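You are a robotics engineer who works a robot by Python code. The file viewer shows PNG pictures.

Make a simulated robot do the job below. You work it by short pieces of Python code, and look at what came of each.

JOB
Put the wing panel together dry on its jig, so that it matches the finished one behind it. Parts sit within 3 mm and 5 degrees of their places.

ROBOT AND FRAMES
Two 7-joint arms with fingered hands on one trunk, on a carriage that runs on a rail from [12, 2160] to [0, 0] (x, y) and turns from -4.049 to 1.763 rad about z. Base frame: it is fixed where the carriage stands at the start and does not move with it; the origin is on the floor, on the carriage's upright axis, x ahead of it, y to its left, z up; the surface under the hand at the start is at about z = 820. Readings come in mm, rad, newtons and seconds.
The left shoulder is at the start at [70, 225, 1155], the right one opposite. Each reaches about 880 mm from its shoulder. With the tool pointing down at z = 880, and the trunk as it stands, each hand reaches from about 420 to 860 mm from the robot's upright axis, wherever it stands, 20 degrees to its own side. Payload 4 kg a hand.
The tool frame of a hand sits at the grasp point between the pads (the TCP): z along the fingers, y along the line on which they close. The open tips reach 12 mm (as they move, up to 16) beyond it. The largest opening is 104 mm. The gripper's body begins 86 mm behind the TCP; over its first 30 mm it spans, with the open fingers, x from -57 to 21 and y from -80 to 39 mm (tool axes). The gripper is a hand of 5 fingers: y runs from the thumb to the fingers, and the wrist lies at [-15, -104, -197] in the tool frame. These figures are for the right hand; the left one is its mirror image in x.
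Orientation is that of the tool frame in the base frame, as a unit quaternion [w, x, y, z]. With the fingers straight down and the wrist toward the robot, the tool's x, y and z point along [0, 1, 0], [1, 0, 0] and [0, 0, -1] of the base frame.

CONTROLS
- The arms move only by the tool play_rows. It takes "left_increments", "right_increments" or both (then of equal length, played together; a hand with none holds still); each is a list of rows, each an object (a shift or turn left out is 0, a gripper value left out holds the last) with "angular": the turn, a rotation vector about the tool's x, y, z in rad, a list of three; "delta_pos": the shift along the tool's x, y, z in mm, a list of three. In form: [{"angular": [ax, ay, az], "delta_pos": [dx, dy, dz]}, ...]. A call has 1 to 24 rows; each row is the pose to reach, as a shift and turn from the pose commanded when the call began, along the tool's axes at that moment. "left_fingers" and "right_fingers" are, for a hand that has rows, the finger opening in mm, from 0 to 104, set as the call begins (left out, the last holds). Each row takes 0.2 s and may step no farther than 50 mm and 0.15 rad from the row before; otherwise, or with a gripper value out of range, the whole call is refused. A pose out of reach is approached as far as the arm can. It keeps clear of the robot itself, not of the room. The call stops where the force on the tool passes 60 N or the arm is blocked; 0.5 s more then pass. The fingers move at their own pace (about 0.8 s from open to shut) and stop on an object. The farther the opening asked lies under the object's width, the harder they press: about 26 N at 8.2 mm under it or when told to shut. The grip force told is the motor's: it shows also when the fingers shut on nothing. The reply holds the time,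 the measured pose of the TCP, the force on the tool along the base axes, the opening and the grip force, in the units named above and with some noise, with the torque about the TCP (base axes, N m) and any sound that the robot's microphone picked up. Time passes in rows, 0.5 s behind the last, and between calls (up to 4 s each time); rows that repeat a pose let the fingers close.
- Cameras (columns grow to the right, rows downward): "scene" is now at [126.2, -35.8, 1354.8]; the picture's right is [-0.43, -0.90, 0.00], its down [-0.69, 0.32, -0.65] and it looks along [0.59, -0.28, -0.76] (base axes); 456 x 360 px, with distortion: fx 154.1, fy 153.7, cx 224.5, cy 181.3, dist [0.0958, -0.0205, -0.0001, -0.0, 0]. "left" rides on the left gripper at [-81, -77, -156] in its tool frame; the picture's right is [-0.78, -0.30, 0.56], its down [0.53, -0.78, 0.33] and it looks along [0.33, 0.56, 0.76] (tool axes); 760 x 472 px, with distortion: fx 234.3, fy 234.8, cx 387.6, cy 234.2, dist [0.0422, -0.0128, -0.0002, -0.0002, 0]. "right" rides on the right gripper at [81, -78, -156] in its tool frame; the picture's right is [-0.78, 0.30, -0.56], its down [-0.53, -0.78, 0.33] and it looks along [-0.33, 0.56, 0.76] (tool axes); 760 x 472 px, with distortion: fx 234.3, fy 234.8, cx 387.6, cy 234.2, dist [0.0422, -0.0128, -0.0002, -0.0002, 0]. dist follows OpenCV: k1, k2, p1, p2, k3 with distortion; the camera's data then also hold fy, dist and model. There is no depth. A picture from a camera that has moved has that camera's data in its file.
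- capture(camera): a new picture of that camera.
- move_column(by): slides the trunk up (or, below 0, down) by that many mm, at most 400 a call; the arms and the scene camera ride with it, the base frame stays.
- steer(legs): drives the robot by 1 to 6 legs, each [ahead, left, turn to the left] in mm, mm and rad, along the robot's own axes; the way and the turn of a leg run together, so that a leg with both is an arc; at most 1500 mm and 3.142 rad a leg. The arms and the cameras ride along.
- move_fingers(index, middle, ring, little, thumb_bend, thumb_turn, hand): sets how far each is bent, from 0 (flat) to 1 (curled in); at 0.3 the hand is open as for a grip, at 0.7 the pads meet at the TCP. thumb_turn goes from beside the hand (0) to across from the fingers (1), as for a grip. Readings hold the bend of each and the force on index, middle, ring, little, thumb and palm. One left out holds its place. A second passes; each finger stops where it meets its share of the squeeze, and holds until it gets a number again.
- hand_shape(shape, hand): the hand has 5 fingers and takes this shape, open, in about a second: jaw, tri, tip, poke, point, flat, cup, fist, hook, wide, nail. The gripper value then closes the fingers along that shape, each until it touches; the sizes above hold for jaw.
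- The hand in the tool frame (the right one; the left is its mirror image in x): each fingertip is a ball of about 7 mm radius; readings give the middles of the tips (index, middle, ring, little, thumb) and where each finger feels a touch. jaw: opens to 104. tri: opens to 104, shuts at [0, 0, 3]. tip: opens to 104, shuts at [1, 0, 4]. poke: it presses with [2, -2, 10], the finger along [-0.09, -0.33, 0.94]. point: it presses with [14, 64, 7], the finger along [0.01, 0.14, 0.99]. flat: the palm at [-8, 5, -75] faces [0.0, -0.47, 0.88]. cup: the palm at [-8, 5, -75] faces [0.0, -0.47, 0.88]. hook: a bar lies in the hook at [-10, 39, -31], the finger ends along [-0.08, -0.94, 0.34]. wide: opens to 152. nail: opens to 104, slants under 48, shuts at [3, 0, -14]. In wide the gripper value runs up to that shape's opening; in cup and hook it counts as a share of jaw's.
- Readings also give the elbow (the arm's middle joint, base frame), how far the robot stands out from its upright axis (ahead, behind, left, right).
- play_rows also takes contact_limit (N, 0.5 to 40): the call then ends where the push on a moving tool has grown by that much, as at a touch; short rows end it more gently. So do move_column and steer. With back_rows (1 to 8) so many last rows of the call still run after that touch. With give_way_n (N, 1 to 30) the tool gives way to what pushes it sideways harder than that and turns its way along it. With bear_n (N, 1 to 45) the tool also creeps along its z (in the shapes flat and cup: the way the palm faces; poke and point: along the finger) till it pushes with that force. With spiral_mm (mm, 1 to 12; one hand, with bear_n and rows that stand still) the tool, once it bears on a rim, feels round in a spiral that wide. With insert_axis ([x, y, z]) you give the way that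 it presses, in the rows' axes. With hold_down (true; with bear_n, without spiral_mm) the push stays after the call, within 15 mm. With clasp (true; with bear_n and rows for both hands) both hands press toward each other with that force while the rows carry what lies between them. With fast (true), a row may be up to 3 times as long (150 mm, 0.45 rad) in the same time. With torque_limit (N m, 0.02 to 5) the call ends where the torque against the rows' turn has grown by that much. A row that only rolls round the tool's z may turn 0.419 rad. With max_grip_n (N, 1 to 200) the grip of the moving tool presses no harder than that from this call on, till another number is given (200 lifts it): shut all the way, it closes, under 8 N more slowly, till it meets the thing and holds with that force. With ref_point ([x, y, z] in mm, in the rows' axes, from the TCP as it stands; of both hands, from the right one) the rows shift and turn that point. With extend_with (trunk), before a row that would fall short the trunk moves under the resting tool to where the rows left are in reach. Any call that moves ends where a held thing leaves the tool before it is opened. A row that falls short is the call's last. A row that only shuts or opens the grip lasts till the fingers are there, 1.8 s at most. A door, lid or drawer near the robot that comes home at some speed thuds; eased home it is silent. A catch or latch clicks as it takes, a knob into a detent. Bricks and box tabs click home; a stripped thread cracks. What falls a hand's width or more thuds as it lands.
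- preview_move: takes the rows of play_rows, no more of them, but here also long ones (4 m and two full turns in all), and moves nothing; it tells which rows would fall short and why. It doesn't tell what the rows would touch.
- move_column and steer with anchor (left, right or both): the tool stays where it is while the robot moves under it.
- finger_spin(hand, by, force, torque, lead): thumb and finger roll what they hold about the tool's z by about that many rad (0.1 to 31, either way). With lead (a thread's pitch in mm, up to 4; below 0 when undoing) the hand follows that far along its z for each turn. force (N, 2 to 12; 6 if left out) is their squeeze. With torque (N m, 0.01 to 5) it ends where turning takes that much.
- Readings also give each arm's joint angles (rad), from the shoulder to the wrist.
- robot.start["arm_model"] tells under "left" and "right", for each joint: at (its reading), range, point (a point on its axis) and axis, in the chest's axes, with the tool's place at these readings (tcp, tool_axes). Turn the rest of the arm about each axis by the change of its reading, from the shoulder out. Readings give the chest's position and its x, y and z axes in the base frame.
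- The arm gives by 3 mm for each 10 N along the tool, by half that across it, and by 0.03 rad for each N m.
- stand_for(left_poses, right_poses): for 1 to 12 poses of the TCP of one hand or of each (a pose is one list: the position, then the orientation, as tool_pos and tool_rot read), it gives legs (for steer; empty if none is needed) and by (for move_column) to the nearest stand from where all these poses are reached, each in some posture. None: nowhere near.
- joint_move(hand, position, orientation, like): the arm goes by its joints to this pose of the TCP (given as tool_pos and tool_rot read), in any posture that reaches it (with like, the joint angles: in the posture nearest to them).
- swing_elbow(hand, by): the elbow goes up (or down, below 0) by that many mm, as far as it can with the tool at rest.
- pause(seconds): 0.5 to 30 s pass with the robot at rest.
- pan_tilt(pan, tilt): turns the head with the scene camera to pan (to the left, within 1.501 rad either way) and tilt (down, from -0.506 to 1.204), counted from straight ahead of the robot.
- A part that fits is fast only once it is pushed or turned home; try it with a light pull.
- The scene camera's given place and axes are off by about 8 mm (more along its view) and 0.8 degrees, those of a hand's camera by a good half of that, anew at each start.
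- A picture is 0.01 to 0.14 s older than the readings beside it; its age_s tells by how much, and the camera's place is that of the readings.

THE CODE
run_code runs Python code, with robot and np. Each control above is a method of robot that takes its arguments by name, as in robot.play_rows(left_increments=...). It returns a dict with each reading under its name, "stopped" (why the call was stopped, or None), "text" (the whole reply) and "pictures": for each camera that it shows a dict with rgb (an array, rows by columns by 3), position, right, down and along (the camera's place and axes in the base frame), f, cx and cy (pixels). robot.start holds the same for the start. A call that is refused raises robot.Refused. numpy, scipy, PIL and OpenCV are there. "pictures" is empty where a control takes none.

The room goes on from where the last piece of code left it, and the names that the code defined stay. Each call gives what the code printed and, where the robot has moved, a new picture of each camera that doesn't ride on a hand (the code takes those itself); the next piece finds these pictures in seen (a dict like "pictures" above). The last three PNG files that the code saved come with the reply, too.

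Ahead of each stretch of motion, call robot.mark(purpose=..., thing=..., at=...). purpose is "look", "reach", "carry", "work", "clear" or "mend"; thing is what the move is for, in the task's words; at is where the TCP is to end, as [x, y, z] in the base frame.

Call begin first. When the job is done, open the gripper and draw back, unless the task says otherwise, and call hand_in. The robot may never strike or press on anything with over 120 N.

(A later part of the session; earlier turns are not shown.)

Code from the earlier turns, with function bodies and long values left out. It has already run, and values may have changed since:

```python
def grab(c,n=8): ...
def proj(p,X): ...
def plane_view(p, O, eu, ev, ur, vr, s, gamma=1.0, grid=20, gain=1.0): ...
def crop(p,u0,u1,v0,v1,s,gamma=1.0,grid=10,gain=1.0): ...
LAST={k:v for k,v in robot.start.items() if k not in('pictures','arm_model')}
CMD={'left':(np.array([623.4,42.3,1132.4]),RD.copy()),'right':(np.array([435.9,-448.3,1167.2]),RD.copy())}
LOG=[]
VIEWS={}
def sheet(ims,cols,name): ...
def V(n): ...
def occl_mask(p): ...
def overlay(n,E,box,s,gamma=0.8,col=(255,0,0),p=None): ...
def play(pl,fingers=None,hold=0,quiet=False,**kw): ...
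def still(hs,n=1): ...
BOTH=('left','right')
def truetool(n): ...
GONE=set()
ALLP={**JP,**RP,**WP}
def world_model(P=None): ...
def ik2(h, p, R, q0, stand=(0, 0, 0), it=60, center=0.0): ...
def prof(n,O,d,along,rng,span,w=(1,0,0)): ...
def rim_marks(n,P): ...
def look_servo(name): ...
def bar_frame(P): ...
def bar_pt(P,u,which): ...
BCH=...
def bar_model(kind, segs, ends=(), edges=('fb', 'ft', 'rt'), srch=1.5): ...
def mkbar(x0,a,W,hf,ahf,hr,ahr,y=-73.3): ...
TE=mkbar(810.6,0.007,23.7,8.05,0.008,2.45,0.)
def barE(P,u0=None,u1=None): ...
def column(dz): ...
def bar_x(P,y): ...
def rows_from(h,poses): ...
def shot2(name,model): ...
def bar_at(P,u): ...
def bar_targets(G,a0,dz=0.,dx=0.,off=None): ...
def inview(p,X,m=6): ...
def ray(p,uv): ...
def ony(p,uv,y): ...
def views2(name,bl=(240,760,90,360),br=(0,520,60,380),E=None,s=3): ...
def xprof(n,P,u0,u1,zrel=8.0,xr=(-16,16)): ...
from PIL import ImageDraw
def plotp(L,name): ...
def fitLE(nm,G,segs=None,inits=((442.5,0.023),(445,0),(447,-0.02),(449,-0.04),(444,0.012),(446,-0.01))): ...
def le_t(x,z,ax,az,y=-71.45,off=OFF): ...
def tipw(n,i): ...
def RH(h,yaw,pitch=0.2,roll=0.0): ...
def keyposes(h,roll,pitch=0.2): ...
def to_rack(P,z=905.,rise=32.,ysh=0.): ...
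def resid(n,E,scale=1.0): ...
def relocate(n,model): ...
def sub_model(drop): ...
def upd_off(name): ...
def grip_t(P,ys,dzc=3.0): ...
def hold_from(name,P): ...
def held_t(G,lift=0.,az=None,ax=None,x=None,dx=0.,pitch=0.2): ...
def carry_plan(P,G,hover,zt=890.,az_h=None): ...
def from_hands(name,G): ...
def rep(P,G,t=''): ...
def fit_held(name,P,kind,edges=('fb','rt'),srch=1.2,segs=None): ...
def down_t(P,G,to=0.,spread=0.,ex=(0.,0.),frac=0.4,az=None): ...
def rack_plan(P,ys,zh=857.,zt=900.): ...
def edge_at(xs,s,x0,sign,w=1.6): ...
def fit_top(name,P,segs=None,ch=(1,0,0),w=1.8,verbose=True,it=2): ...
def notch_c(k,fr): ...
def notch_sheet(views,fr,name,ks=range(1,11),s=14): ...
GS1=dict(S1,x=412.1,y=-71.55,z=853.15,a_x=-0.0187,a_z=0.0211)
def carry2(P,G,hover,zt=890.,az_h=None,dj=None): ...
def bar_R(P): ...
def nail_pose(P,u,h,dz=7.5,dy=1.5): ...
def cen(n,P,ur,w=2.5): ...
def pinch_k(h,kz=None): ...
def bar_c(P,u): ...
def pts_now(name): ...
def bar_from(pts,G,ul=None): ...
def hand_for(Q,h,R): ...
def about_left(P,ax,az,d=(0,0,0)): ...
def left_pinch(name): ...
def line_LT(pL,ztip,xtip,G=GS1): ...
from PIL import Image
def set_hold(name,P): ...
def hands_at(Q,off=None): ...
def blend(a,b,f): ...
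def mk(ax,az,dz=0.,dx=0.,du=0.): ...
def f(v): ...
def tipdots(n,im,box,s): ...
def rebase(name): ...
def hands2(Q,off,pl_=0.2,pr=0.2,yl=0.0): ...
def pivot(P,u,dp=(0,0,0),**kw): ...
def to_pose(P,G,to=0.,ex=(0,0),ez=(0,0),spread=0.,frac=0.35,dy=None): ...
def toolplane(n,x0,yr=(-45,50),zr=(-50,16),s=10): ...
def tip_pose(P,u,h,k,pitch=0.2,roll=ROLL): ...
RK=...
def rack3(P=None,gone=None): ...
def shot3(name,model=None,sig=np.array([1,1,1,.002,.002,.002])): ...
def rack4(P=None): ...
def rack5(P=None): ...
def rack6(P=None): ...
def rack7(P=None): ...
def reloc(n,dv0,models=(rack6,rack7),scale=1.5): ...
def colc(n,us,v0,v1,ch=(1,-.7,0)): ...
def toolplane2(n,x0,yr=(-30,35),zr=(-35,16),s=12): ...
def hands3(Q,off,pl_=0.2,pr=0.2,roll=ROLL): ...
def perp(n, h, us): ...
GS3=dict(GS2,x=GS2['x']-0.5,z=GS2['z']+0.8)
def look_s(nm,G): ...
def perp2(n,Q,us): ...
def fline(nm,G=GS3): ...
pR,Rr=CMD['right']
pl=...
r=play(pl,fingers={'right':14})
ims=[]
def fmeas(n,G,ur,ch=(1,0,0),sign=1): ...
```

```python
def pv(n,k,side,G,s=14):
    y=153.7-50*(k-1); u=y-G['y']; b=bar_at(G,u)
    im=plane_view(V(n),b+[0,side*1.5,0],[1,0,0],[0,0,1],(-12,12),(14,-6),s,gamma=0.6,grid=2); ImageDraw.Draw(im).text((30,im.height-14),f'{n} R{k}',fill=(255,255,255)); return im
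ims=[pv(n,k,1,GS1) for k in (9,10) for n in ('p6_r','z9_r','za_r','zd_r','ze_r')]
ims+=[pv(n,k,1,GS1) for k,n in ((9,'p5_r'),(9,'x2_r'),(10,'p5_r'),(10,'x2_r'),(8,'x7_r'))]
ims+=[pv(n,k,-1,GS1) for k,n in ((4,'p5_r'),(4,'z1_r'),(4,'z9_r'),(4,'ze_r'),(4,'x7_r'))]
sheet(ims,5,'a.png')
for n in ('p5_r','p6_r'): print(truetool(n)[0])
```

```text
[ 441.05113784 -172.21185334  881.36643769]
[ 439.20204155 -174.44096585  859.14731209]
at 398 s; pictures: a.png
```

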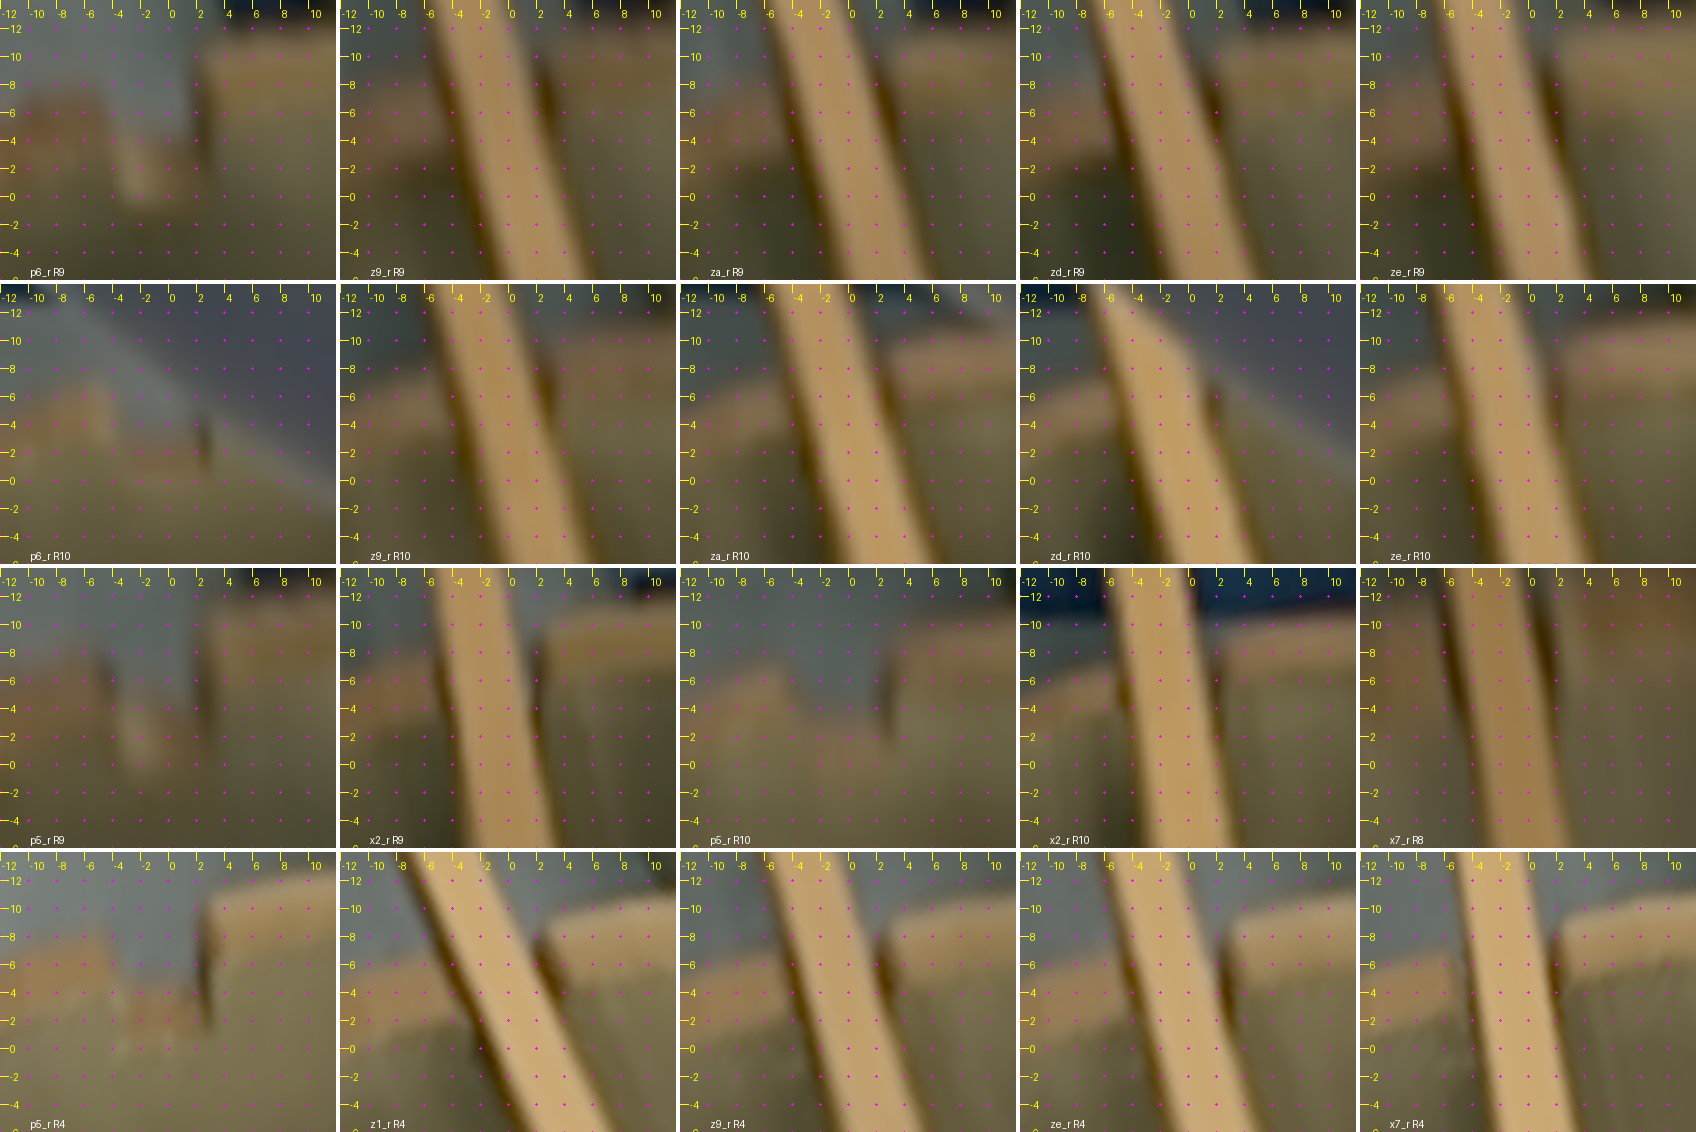

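```python
robot.mark(purpose='clear',thing='rear stringer',at=[487.,127.,893.])
r=play(still(['left'],2),fingers={'left':14})
print(r['left_fingertips'][0],r['left_fingertips'][4],r.get('left_touch'))
shot2('x8',world_model); fline('x8')
sheet([toolplane2('z1_r',x0,yr=(-60,55),zr=(-65,5),s=8) for x0 in (2.,11.)],2,'a.png'); print(VIEWS['z1_r']['tips'])
sheet([crop(V(n+'_l'),350,450,235,305,8,gamma=0.6) for n in ('x7','x8')],2,'b.png')
```

```text
t 399.7 stopped: None
  left [487.9, 126.8, 865.7] cmd [487.3 126.9 866.5] rot [ 0.    -0.002  0.005] F [0.1, 0.5, 0.1] T [0.0, 0.02, -0.01] gap 13.6 grip 0.0 ff [0.0, 0.1, 0.0, 0.0, 0.0, 0.1]
  * left_mean force [-0.02, 0.04, 0.18]
  * right_mean force [-0.11, -0.09, -0.01]
[-1.0, 13.9, 3.3] [-1.2, -14.6, 2.5] None
x8 left cam in tool [ -79.8  -79.9 -157.2] cam-cmd [ -80.2  -79.4 -156.1] [0.6762 0.6727 2.5118]
x8 right cam in tool [  80.7  -77.5 -157. ] cam-cmd [  80.4  -78.4 -155.6] [ 0.6663 -0.6734 -2.5064]
x8_l dv [ 0.  -0.6  0.3] [-2.4  0.9  0.5] tool [486.74 127.59 866.81] -cmd [-0.54  0.72  0.33] [-0.0003 -0.0045  0.0052] edges 20 med 0.12
x8_r dv [-0.6  1.  -0.2] [ 1.2 -0.9  1. ] tool [ 471.95 -174.3   880.03] -cmd [-1.14 -0.08 -1.13] [ 0.0017 -0.0012  0.0033] edges 33 med 0.16
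x8 l [(175, -1.04), (147, -1.08), (105, -1.16), (50, -1.13), (-10, -1.13)]
x8 r [(-80, -1.28), (-50, -1.23), (-5, -1.14), (45, -1.1), (100, -1.02)]
[[  3.1  16.  -13. ]
 [ -9.3  -4.  -46.7]
 [-24.7  -6.6 -55.1]
 [-36.1  -8.3 -60.5]
 [  2.  -15.9 -15.4]]
at 400 s; pictures: scene, a.png, b.png
```

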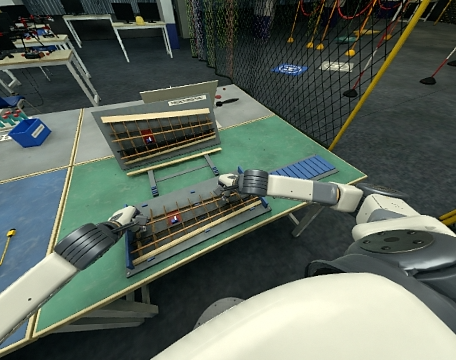

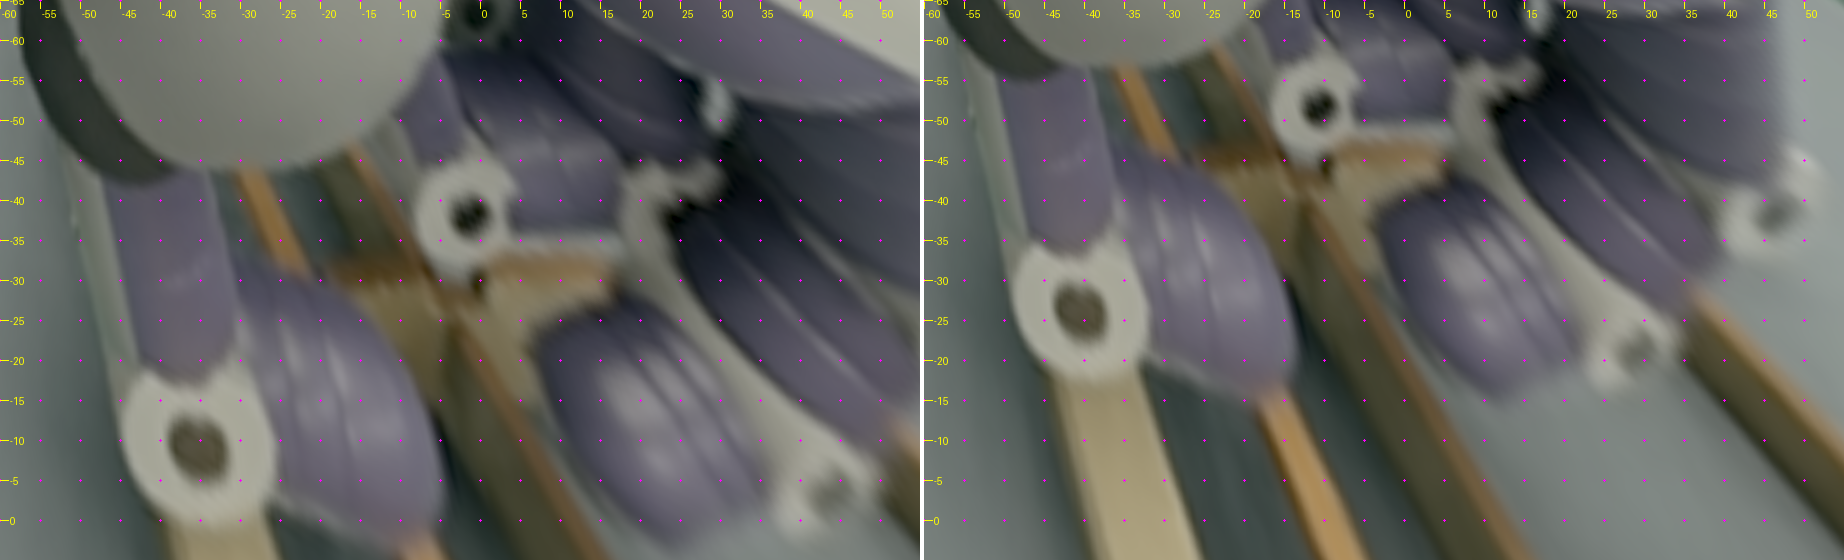

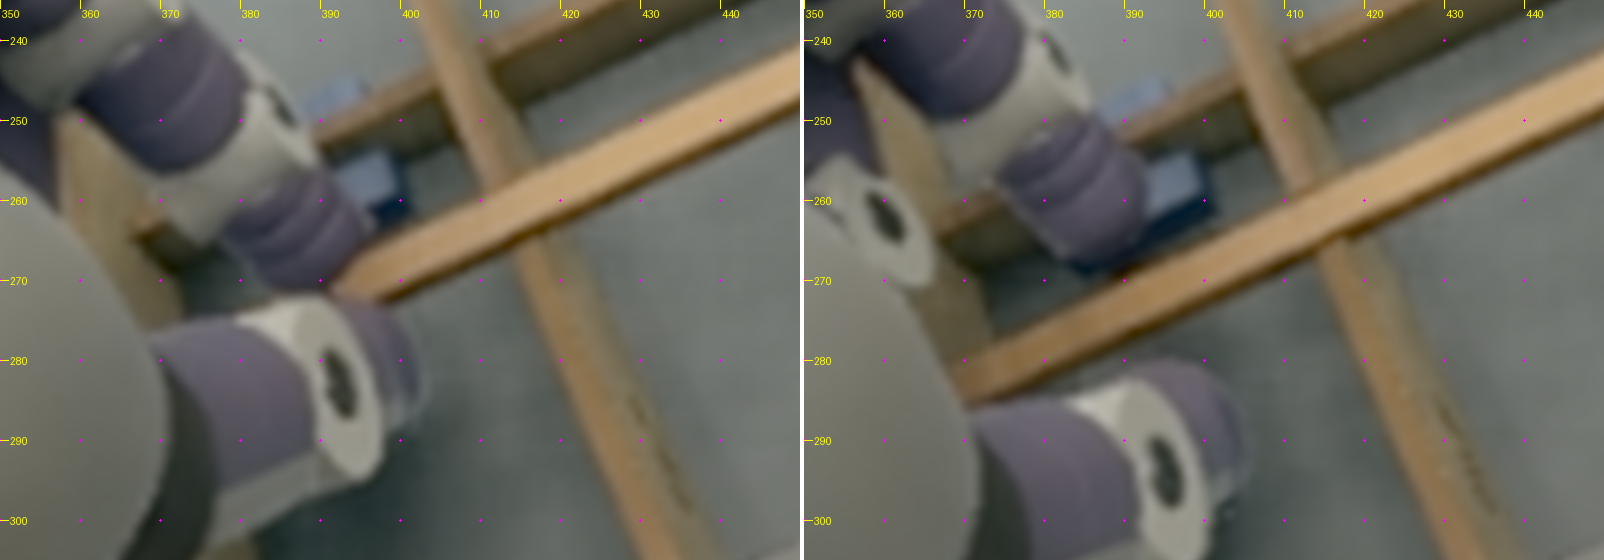

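```python
print(LAST['left_joint angles'],LAST['right_joint angles'],LAST['chest position'])
TE2=dict(TE,x=TE['x']+1.2,a_x=TE['a_x']+0.006)
GTE=dict(TE,x=558.7,y=-72.3,z=834.5,a_x=0.097)
UT={'left':149.5,'right':-149.3}
def npose(P,h,pitch=0.05,roll=0.,dz=7.0,k=None):
    R=RH(h,-P['a_x'],pitch,roll); k=np.array([3.0 if h=='right' else -3.0,-1.0,-dz]) if k is None else k
    return bar_at(P,UT[h])-R@k,R
for h in BOTH:
    q0=np.array(LAST[h+'_joint angles'])
    for dz in (0,-40,-80,-120):
        out=[]
        for P,roll in ((TE2,0),(dict(TE2,z=890),0),(dict(GTE,z=890),0),(GTE,0.11)):
            p,R=npose(P,h,roll=roll); res=ik2(h,p,R,q0,stand=(0,0,dz+35)); out.append(res)
        print(h,dz,[tuple(np.round(o,2) if np.ndim(o) else round(float(o),2) for o in r_) for r_ in out])
```

```text
[0.634, 0.829, -1.011, 2.196, 0.394, -1.26, 1.194] [0.489, 0.967, -0.838, 2.286, -2.704, 1.223, -1.92] [0.3, -0.7, 1195.6]
left 0 [(array([ 1.27,  0.01, -1.43,  0.4 ,  1.04, -0.75,  0.55]), 29.51, array([ 395.49,  207.68, 1091.18]), 0.36), (array([ 1.35, -0.1 , -0.99,  0.19,  0.78, -0.83,  0.34]), 0.0, array([ 400.47,  173.17, 1125.83]), 0.16), (array([ 0.9 ,  0.53, -1.06,  1.84,  0.54, -1.41,  0.99]), 0.0, array([ 312.68,  383.16, 1010.81]), 0.59), (array([ 0.87,  0.5 , -1.1 ,  1.7 ,  0.58, -1.35,  0.95]), 0.0, array([310.3 , 372.19, 998.68]), 0.66)]
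left -40 [(array([ 1.34, -0.13, -1.07,  0.13,  0.87, -0.78,  0.32]), 3.49, array([ 398.64,  164.81, 1083.76]), 0.1), (array([ 1.36, -0.03, -1.  ,  0.39,  0.76, -0.96,  0.42]), 0.0, array([ 404.04,  199.58, 1088.47]), 0.36), (array([ 0.97,  0.53, -1.03,  1.87,  0.6 , -1.49,  0.98]), 0.0, array([324.22, 382.76, 987.22]), 0.52), (array([ 0.93,  0.51, -1.07,  1.75,  0.64, -1.43,  0.95]), 0.0, array([320.36, 374.61, 974.07]), 0.57)]
left -80 [(array([ 1.35, -0.04, -1.  ,  0.35,  0.76, -0.92,  0.4 ]), 0.0, array([ 402.86,  193.84, 1044.83]), 0.31), (array([ 1.4 , -0.  , -0.99,  0.45,  0.77, -1.04,  0.43]), 0.0, array([ 406.95,  207.77, 1063.31]), 0.4), (array([ 1.04,  0.52, -1.  ,  1.89,  0.66, -1.57,  0.97]), 0.0, array([336.1 , 380.59, 965.11]), 0.44), (array([ 0.99,  0.51, -1.04,  1.78,  0.69, -1.51,  0.95]), 0.0, array([330.79, 374.74, 950.06]), 0.49)]
left -120 [(array([ 1.38, -0.01, -1.  ,  0.44,  0.76, -1.01,  0.43]), 0.0, array([ 405.94,  205.72, 1017.23]), 0.39), (array([ 1.46,  0.  , -0.98,  0.47,  0.78, -1.1 ,  0.42]), 0.0, array([ 409.14,  209.01, 1042.8 ]), 0.4), (array([ 1.11,  0.51, -0.97,  1.9 ,  0.73, -1.64,  0.97]), 0.0, array([347.93, 376.82, 944.62]), 0.37), (array([ 1.05,  0.5 , -1.01,  1.81,  0.75, -1.59,  0.94]), 0.0, array([341.61, 373.06, 927.45]), 0.42)]
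right 0 [(array([ 1.22,  0.17, -0.95,  0.34, -2.25,  0.77, -2.98]), 0.0, array([ 391.36, -266.47, 1084.97]), 0.02), (array([ 1.24,  0.25, -0.92,  0.55, -2.32,  0.93, -2.88]), 0.0, array([ 388.7 , -294.83, 1092.15]), 0.12), (array([ 0.72,  0.88, -0.87,  2.02, -2.56,  1.38, -2.12]), 0.0, array([ 230.66, -476.33, 1025.55]), 0.31), (array([ 0.69,  0.83, -0.91,  1.89, -2.52,  1.32, -2.16]), 0.0, array([ 232.54, -465.28, 1011.48]), 0.34)]
right -40 [(array([ 1.23,  0.24, -0.92,  0.52, -2.31,  0.89, -2.9 ]), 0.0, array([ 388.62, -289.63, 1048.39]), 0.1), (array([ 1.28,  0.28, -0.91,  0.63, -2.32,  1.01, -2.86]), 0.0, array([ 390.26, -304.31, 1065.34]), 0.15), (array([ 0.79,  0.88, -0.84,  2.06, -2.48,  1.46, -2.13]), 0.0, array([ 241.21, -477.93,  999.23]), 0.38), (array([ 0.75,  0.85, -0.89,  1.94, -2.46,  1.4 , -2.17]), 0.0, array([ 240.82, -469.3 ,  985.19]), 0.4)]
right -80 [(array([ 1.26,  0.27, -0.92,  0.61, -2.32,  0.98, -2.86]), 0.0, array([ 389.51, -301.5 , 1020.08]), 0.14), (array([ 1.33,  0.3 , -0.91,  0.67, -2.31,  1.09, -2.85]), 0.0, array([ 393.01, -308.84, 1041.78]), 0.15), (array([ 0.87,  0.88, -0.8 ,  2.08, -2.41,  1.55, -2.15]), 0.0, array([ 253.21, -477.21,  972.72]), 0.44), (array([ 0.82,  0.85, -0.85,  1.97, -2.39,  1.49, -2.17]), 0.0, array([ 250.33, -470.86,  958.16]), 0.47)]
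right -120 [(array([ 1.31,  0.29, -0.91,  0.66, -2.32,  1.06, -2.85]), 0.0, array([ 391.91, -307.66,  995.42]), 0.15), (array([ 1.38,  0.3 , -0.9 ,  0.67, -2.3 ,  1.15, -2.85]), 0.0, array([ 396.33, -309.38, 1020.9 ]), 0.15), (array([ 0.95,  0.86, -0.77,  2.08, -2.33,  1.63, -2.16]), 0.0, array([ 266.65, -474.72,  947.55]), 0.38), (array([ 0.89,  0.85, -0.82,  1.99, -2.33,  1.58, -2.18]), 0.0, array([ 261.45, -470.69,  932.14]), 0.43)]
at 400 s; pictures: none, as the robot has not moved
```

```python
import inspect
s=grab('scene',8); Image.fromarray(np.clip(s['rgb'],0,255).astype(np.uint8)).resize((1368,1080),Image.LANCZOS).save('c.png')
Image.fromarray(np.clip(VIEWS['x8_l']['rgb'],0,255).astype(np.uint8)).resize((1520,944),Image.LANCZOS).save('a.png')
Image.fromarray(np.clip(VIEWS['x8_r']['rgb'],0,255).astype(np.uint8)).resize((1520,944),Image.LANCZOS).save('b.png')
print(BCH, GONE, list(VIEWS)[-60:])
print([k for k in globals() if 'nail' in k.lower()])
```

```text
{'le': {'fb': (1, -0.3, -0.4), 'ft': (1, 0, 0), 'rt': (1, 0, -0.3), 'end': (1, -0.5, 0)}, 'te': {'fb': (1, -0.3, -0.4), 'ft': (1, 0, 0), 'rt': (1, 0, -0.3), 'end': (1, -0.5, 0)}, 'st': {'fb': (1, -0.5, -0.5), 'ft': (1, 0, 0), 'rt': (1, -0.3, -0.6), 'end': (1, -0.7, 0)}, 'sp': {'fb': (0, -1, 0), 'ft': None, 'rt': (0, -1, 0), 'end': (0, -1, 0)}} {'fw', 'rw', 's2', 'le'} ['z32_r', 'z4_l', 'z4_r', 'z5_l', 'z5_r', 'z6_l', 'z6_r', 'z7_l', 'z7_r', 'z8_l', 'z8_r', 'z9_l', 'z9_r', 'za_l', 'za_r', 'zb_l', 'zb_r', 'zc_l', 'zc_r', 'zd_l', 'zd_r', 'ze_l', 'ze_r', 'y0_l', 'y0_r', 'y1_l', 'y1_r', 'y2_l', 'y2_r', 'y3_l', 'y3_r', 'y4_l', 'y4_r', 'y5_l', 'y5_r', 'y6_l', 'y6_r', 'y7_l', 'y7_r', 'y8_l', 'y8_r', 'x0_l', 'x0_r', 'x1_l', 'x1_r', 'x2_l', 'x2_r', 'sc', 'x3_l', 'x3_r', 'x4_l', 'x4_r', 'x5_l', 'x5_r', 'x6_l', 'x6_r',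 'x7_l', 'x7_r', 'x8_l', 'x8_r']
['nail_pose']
at 400 s; pictures: c.png, a.png, b.png
```

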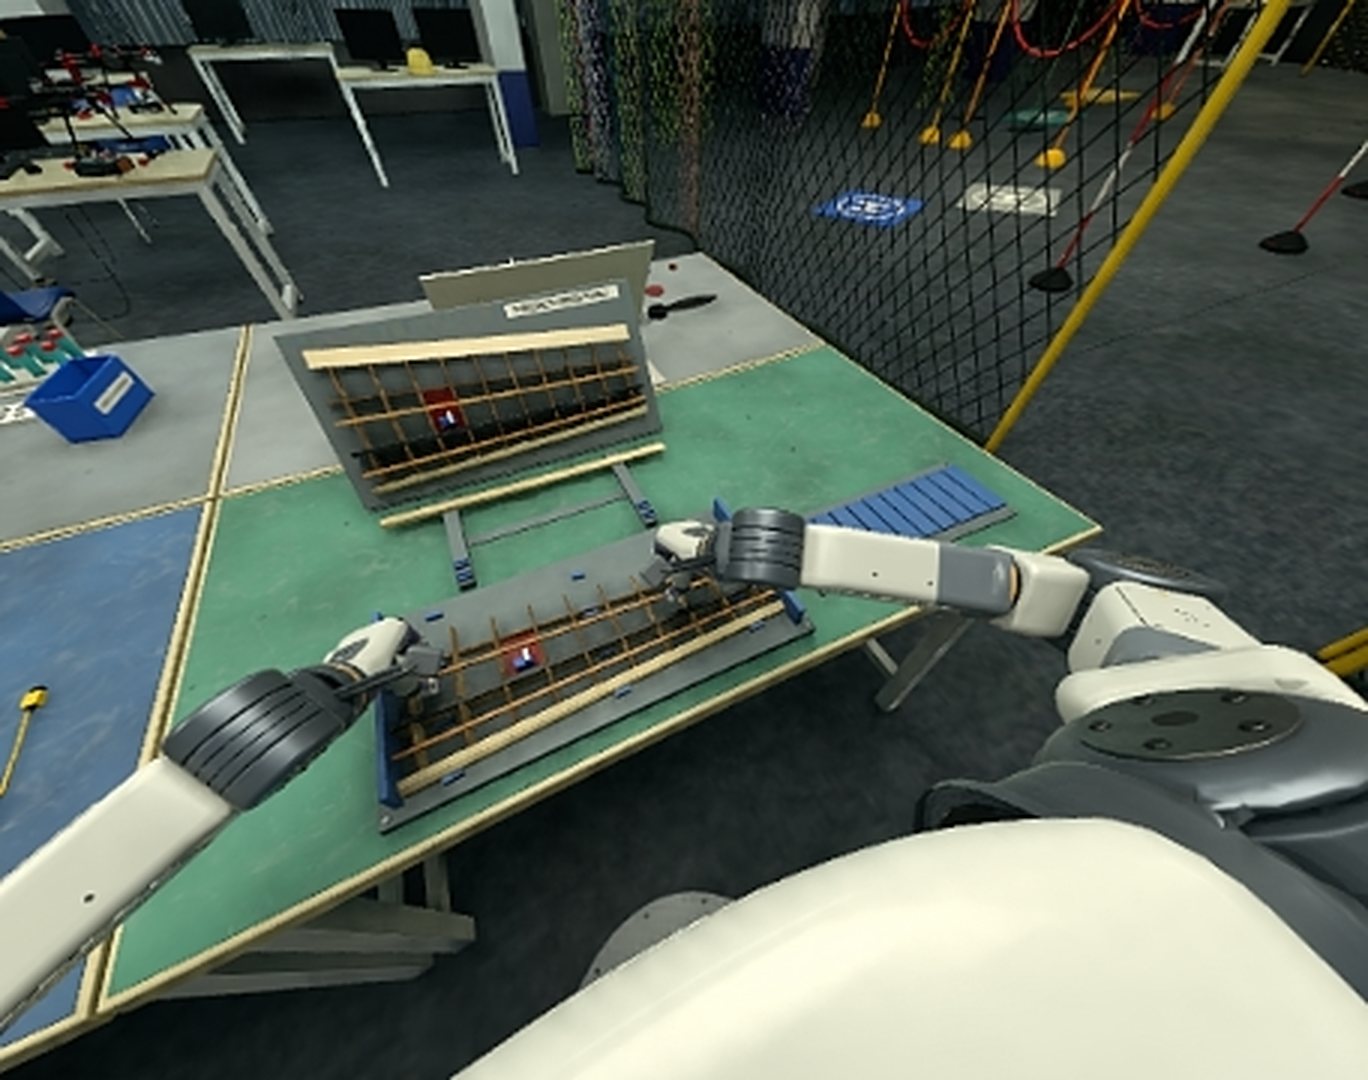

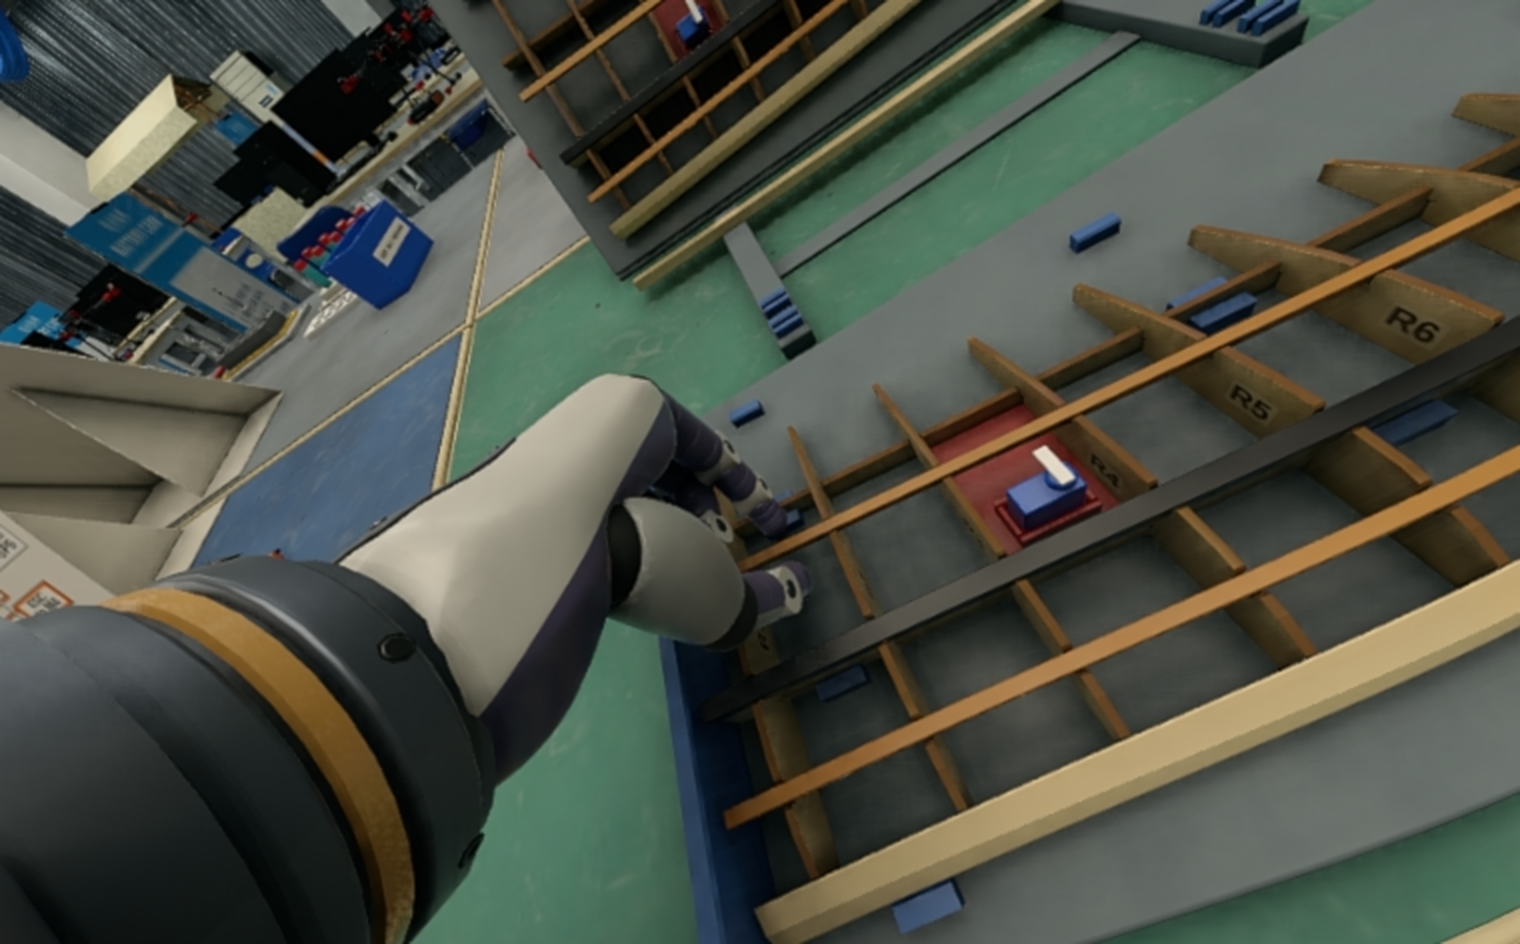

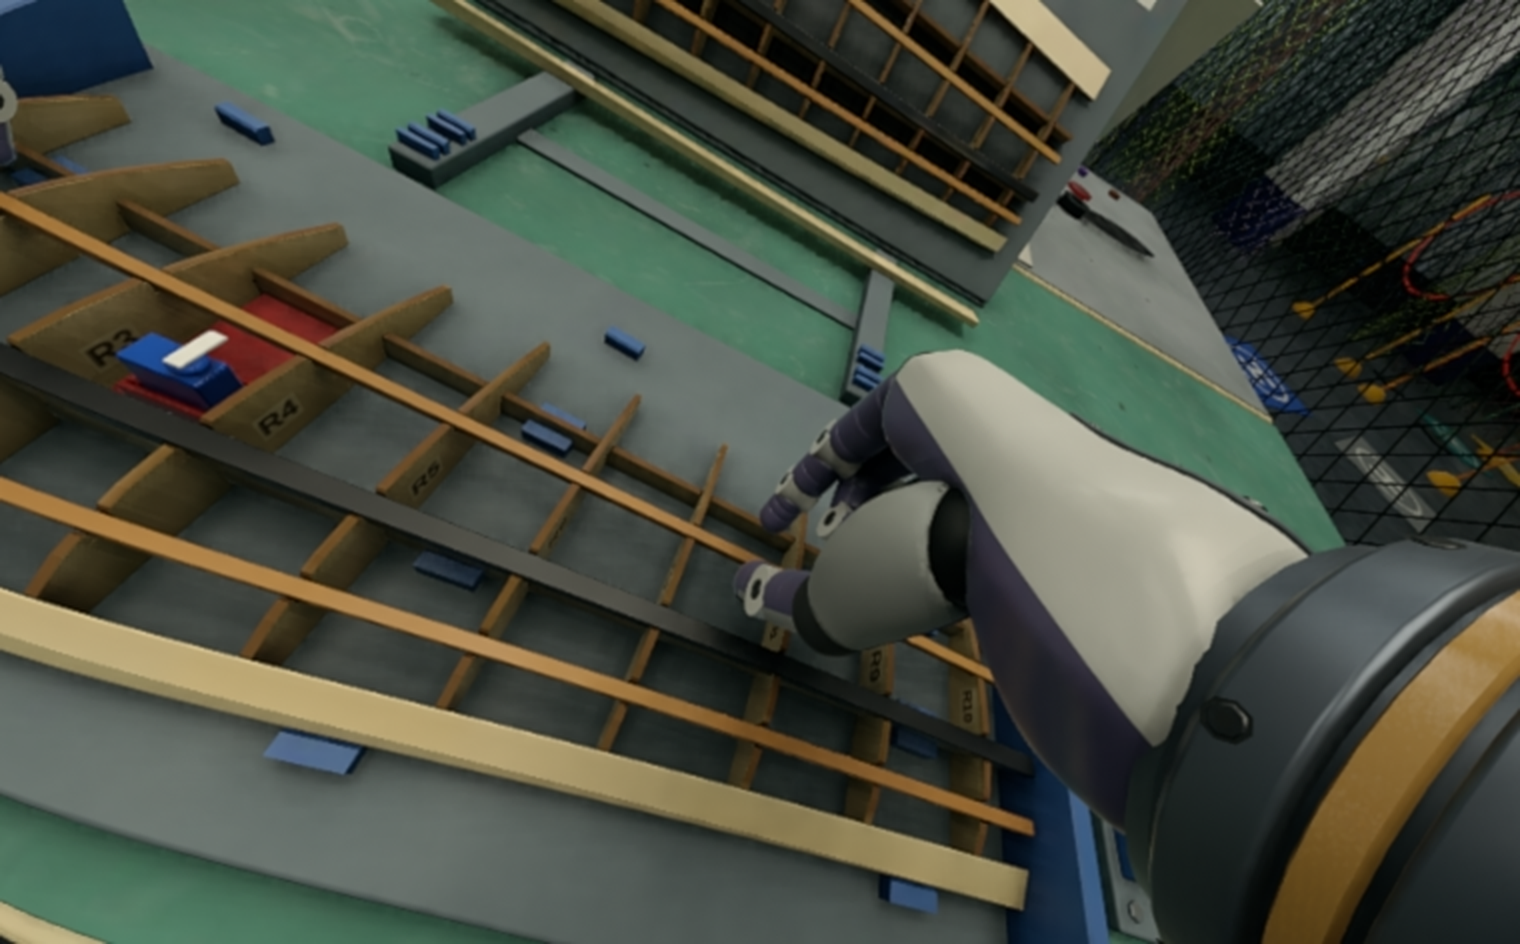

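```python
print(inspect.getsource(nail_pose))
for d in LOG:
    for h in BOTH:
        if d.get(h+'_shape')=='nail':
            print(d['clock'],h,d[h+'_tool_pos'],'gap',d[h+'_finger_gap'],'grip',d[h+'_grip_force'],'F',d[h+'_ft_force'],'idx',d[h+'_fingertips'][0],'th',d[h+'_fingertips'][4],'bend',d[h+'_bend'],'touch',d.get(h+'_touch'))
print(ALLP); print(RK)
```

```text
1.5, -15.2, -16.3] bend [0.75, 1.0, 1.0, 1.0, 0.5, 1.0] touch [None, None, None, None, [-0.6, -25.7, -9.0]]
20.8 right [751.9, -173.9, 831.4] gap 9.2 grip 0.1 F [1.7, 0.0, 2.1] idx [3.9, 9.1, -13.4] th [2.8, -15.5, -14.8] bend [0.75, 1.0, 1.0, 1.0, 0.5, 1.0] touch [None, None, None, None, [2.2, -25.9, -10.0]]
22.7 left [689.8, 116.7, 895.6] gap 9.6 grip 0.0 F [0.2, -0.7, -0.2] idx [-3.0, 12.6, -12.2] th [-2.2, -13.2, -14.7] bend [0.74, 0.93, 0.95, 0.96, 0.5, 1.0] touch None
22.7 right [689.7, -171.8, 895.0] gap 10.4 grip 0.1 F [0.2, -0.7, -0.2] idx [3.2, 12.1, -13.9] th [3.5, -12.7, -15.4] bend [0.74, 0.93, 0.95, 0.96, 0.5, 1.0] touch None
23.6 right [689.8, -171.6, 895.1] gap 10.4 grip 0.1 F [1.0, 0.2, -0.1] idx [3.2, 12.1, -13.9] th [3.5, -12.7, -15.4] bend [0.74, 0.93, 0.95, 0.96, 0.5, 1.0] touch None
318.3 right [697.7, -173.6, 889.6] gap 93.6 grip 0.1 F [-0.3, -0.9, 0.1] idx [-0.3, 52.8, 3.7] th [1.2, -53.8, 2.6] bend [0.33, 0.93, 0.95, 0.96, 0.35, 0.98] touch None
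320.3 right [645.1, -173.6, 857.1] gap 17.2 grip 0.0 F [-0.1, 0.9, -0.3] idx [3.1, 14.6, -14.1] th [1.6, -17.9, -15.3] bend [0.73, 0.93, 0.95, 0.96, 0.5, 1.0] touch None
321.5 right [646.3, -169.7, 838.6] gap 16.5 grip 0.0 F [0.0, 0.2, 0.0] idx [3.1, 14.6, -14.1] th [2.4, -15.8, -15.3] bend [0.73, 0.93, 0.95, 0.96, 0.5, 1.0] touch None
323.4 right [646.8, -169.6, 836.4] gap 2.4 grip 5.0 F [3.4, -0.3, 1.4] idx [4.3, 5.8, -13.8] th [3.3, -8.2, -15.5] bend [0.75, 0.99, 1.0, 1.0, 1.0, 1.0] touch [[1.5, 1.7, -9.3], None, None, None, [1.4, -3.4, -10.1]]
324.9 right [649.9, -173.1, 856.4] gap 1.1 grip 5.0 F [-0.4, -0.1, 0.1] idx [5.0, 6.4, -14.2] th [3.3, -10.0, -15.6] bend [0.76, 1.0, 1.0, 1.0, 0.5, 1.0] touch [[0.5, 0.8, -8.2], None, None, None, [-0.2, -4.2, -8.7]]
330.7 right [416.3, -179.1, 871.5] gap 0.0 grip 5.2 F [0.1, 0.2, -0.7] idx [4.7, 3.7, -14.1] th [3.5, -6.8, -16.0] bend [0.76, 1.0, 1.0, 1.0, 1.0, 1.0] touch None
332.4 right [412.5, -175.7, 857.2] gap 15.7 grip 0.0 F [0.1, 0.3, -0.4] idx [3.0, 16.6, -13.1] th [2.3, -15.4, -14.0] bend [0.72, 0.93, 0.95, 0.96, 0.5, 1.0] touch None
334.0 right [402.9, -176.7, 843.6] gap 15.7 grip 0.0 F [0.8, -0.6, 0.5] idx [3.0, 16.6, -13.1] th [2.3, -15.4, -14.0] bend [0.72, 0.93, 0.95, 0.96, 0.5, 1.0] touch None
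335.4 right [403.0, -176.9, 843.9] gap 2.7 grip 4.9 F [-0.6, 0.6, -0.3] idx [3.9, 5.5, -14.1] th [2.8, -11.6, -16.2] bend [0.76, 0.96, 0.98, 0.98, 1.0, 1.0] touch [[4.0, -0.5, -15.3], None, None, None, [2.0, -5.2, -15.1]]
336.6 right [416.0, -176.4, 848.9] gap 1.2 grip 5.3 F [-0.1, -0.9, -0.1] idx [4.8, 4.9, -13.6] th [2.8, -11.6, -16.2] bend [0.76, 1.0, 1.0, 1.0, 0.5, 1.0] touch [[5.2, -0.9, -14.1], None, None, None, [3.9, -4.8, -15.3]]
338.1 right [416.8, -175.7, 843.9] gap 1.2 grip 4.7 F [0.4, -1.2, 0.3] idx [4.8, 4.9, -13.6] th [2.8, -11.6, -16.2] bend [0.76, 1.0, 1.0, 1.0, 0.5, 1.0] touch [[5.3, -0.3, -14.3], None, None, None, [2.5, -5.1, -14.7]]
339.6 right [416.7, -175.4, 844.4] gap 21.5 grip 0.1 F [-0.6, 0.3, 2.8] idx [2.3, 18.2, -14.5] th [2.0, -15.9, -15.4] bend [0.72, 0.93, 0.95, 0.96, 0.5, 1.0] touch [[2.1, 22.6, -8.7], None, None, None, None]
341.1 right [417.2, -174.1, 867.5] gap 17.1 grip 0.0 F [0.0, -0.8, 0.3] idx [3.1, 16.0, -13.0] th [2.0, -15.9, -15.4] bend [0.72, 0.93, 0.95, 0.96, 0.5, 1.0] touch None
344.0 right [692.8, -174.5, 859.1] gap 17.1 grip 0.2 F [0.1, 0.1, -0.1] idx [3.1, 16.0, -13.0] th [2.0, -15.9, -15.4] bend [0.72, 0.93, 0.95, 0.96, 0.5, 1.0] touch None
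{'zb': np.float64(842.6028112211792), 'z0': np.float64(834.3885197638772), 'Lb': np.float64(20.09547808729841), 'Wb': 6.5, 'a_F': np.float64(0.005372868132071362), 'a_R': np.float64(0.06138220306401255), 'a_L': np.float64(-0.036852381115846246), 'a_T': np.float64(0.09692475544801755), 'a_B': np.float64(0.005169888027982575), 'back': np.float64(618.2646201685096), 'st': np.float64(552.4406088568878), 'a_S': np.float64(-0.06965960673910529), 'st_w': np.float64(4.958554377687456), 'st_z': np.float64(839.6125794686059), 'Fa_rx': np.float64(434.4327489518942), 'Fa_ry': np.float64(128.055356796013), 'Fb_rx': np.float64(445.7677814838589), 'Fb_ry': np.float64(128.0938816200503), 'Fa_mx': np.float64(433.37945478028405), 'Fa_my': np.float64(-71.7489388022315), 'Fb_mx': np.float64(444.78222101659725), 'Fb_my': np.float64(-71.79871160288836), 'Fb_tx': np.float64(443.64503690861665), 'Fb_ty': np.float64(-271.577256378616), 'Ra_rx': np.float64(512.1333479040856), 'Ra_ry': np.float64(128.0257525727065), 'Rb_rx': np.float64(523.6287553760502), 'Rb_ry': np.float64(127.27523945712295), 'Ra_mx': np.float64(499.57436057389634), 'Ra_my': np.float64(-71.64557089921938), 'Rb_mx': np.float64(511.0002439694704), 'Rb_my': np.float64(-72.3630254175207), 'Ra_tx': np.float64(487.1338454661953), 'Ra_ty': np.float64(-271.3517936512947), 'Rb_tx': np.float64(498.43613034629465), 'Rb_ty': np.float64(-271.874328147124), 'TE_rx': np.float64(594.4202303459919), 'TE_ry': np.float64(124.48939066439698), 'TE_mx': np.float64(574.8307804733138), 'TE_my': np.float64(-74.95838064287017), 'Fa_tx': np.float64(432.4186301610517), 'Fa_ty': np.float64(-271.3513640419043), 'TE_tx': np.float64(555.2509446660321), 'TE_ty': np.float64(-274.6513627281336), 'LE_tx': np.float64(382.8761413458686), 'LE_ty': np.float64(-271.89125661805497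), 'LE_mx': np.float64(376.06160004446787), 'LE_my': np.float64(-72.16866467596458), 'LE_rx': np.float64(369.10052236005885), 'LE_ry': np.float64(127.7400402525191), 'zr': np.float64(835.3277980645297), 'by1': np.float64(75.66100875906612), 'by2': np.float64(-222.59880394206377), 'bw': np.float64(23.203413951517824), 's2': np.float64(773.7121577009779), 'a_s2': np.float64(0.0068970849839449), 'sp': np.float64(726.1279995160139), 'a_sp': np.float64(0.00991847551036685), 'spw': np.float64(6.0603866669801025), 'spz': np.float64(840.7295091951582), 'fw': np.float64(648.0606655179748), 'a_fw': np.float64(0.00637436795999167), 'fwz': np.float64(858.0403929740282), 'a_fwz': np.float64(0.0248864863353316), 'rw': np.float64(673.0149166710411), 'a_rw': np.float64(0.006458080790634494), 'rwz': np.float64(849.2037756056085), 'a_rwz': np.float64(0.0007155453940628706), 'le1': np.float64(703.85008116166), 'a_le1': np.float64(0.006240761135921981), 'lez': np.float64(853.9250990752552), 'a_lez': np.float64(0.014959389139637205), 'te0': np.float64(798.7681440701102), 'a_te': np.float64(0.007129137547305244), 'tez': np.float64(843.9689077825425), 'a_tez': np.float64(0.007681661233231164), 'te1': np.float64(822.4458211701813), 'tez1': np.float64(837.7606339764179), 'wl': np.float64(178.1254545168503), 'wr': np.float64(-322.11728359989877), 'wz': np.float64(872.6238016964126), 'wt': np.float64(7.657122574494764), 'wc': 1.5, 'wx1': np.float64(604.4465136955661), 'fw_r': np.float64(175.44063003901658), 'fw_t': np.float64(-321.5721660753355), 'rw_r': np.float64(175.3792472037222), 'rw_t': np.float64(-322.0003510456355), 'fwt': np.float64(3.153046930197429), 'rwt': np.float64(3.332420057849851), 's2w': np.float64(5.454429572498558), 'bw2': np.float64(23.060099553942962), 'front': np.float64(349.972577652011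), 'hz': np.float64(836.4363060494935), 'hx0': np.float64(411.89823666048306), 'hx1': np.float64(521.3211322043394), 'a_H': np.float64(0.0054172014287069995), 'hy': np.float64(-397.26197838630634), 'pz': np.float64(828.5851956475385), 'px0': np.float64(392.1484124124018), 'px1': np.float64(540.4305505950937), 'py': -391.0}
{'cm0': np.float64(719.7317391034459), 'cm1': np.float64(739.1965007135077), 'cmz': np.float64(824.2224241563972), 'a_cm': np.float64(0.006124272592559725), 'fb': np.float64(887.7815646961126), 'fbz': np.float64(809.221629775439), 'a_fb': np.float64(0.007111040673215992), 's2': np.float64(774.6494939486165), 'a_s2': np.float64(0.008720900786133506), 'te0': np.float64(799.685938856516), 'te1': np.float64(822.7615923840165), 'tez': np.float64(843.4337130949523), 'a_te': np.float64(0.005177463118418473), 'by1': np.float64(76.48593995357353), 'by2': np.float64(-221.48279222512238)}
at 400 s; pictures: none, as the robot has not moved
```

```python
for d in LOG:
    for h in BOTH:
        if d.get(h+'_shape')=='nail' and d['clock']<300:
            print(d['clock'],h[0],d[h+'_tool_pos'],'gap',d[h+'_finger_gap'],'g',d[h+'_grip_force'],'F',d[h+'_ft_force'],d[h+'_fingertips'][0],d[h+'_fingertips'][4],d[h+'_bend'][0],d[h+'_bend'][4],[x for x in (d.get(h+'_touch') or []) if x])
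print(len(LOG))
```

```text
0.9 l [623.1, 42.5, 1132.9] gap 103.3 g 0.0 F [0.5, -0.2, 0.6] [-0.2, 58.7, 2.9] [0.1, -58.9, 1.9] 0.31 0.3 []
1.8 l [623.2, 42.6, 1132.9] gap 104.1 g 0.0 F [-0.4, 0.2, -0.5] [0.3, 57.9, 3.0] [-1.1, -60.3, 2.2] 0.3 0.3 []
1.8 r [436.0, -448.4, 1167.4] gap 103.6 g 0.0 F [0.0, -0.2, 0.3] [-0.1, 57.9, 3.3] [0.1, -59.3, 2.2] 0.31 0.3 []
4.1 l [550.9, 110.9, 959.9] gap 29.7 g 0.1 F [-0.4, 0.4, -0.4] [-2.4, 21.8, -13.4] [-2.1, -22.0, -15.6] 0.71 0.5 []
4.1 r [436.2, -448.5, 1167.2] gap 103.9 g 0.1 F [0.3, 0.0, -0.4] [0.7, 58.8, 2.6] [0.1, -59.7, 2.3] 0.3 0.3 []
6.7 l [550.6, 109.8, 960.4] gap 29.7 g 0.0 F [0.2, 1.0, 0.4] [-2.4, 21.8, -13.4] [-2.1, -22.0, -15.6] 0.71 0.5 []
6.7 r [565.0, -168.9, 959.7] gap 103.9 g 0.1 F [0.8, 0.0, -0.7] [0.7, 58.8, 2.6] [0.1, -59.7, 2.3] 0.3 0.3 []
7.9 l [546.9, 100.4, 880.6] gap 19.6 g 0.0 F [-0.1, -0.1, 0.4] [-3.6, 17.0, -14.2] [-2.5, -16.1, -14.1] 0.72 0.5 []
7.9 r [564.5, -171.6, 879.9] gap 32.6 g 9.9 F [-0.8, -0.3, 0.5] [2.1, 18.8, -13.6] [2.6, -22.2, -15.2] 0.71 0.43 []
9.4 l [545.8, 100.1, 833.9] gap 15.5 g 0.0 F [0.8, -1.1, 0.1] [-3.0, 14.4, -12.3] [-2.6, -16.0, -15.2] 0.73 0.5 []
9.4 r [563.1, -171.4, 835.7] gap 16.5 g 0.1 F [0.6, 0.3, -0.3] [3.2, 15.2, -14.3] [2.5, -16.1, -14.5] 0.73 0.5 []
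11.7 l [546.4, 100.3, 828.2] gap 15.7 g 0.0 F [-0.6, -1.3, 0.8] [-2.9, 15.6, -14.1] [-2.6, -16.0, -15.2] 0.73 0.5 [[-6.5, 10.9, -6.5]]
11.7 r [565.8, -172.0, 827.7] gap 16.5 g 0.0 F [-0.2, -0.7, 1.0] [3.2, 15.2, -14.3] [2.5, -16.1, -14.5] 0.73 0.5 [[5.9, 14.4, -7.5]]
13.6 l [546.7, 100.2, 827.7] gap 2.3 g 4.7 F [0.9, 0.5, 3.8] [-3.7, 6.0, -14.0] [-2.5, -10.0, -16.8] 0.76 0.5 [[-2.6, 4.1, -8.9], [-0.7, -5.7, -11.3]]
13.6 r [564.6, -173.2, 826.6] gap 2.2 g 5.4 F [1.4, 0.5, 3.8] [2.8, 6.7, -14.4] [3.2, -11.0, -15.5] 0.76 0.5 [[2.5, 2.5, -9.0], [1.2, -4.9, -11.5]]
15.3 l [546.2, 100.9, 875.8] gap 1.5 g 5.1 F [0.5, -0.8, 0.5] [-3.7, 6.0, -14.0] [-2.5, -10.0, -16.8] 0.76 0.5 [[0.3, -0.4, -9.2], [-0.6, -4.7, -9.0]]
15.3 r [564.1, -172.2, 873.1] gap 1.5 g 4.9 F [-0.3, 1.3, 0.5] [4.4, 5.9, -13.9] [3.2, -11.0, -15.5] 0.76 0.5 [[-0.5, -0.1, -8.3], [-1.2, -4.8, -9.0]]
18.3 l [754.0, 100.9, 836.2] gap 0.9 g 4.3 F [-1.0, 1.6, -0.5] [-4.2, 4.5, -14.1] [-3.3, -10.7, -15.4] 0.76 0.5 [[-0.6, -0.2, -7.7], [0.5, -4.8, -8.7]]
18.3 r [751.2, -173.8, 835.6] gap 1.1 g 5.1 F [0.5, -1.1, 0.2] [5.9, 4.4, -13.5] [3.1, -11.3, -15.5] 0.76 0.5 [[0.2, 0.0, -8.8], [-0.1, -4.7, -8.0]]
19.5 l [752.4, 99.8, 831.6] gap 0.8 g 5.3 F [0.8, 0.7, 1.2] [-4.2, 4.5, -14.1] [-3.3, -10.7, -15.4] 0.76 0.5 [[-0.4, 0.0, -7.8], [-0.3, -5.8, -8.6]]
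19.5 r [751.9, -174.0, 831.0] gap 1.1 g 4.9 F [0.5, -1.1, 0.5] [5.9, 4.4, -13.5] [3.1, -11.3, -15.5] 0.76 0.5 [[0.0, -1.1, -9.1], [-0.7, -5.7, -7.8]]
20.8 l [752.5, 99.9, 832.0] gap 10.2 g 0.0 F [1.3, 0.3, 1.5] [-4.2, 9.8, -13.4] [-1.5, -15.2, -16.3] 0.75 0.5 [[-0.6, -25.7, -9.0]]
20.8 r [751.9, -173.9, 831.4] gap 9.2 g 0.1 F [1.7, 0.0, 2.1] [3.9, 9.1, -13.4] [2.8, -15.5, -14.8] 0.75 0.5 [[2.2, -25.9, -10.0]]
22.7 l [689.8, 116.7, 895.6] gap 9.6 g 0.0 F [0.2, -0.7, -0.2] [-3.0, 12.6, -12.2] [-2.2, -13.2, -14.7] 0.74 0.5 []
22.7 r [689.7, -171.8, 895.0] gap 10.4 g 0.1 F [0.2, -0.7, -0.2] [3.2, 12.1, -13.9] [3.5, -12.7, -15.4] 0.74 0.5 []
23.6 r [689.8, -171.6, 895.1] gap 10.4 g 0.1 F [1.0, 0.2, -0.1] [3.2, 12.1, -13.9] [3.5, -12.7, -15.4] 0.74 0.5 []
191
at 400 s; pictures: none, as the robot has not moved
```

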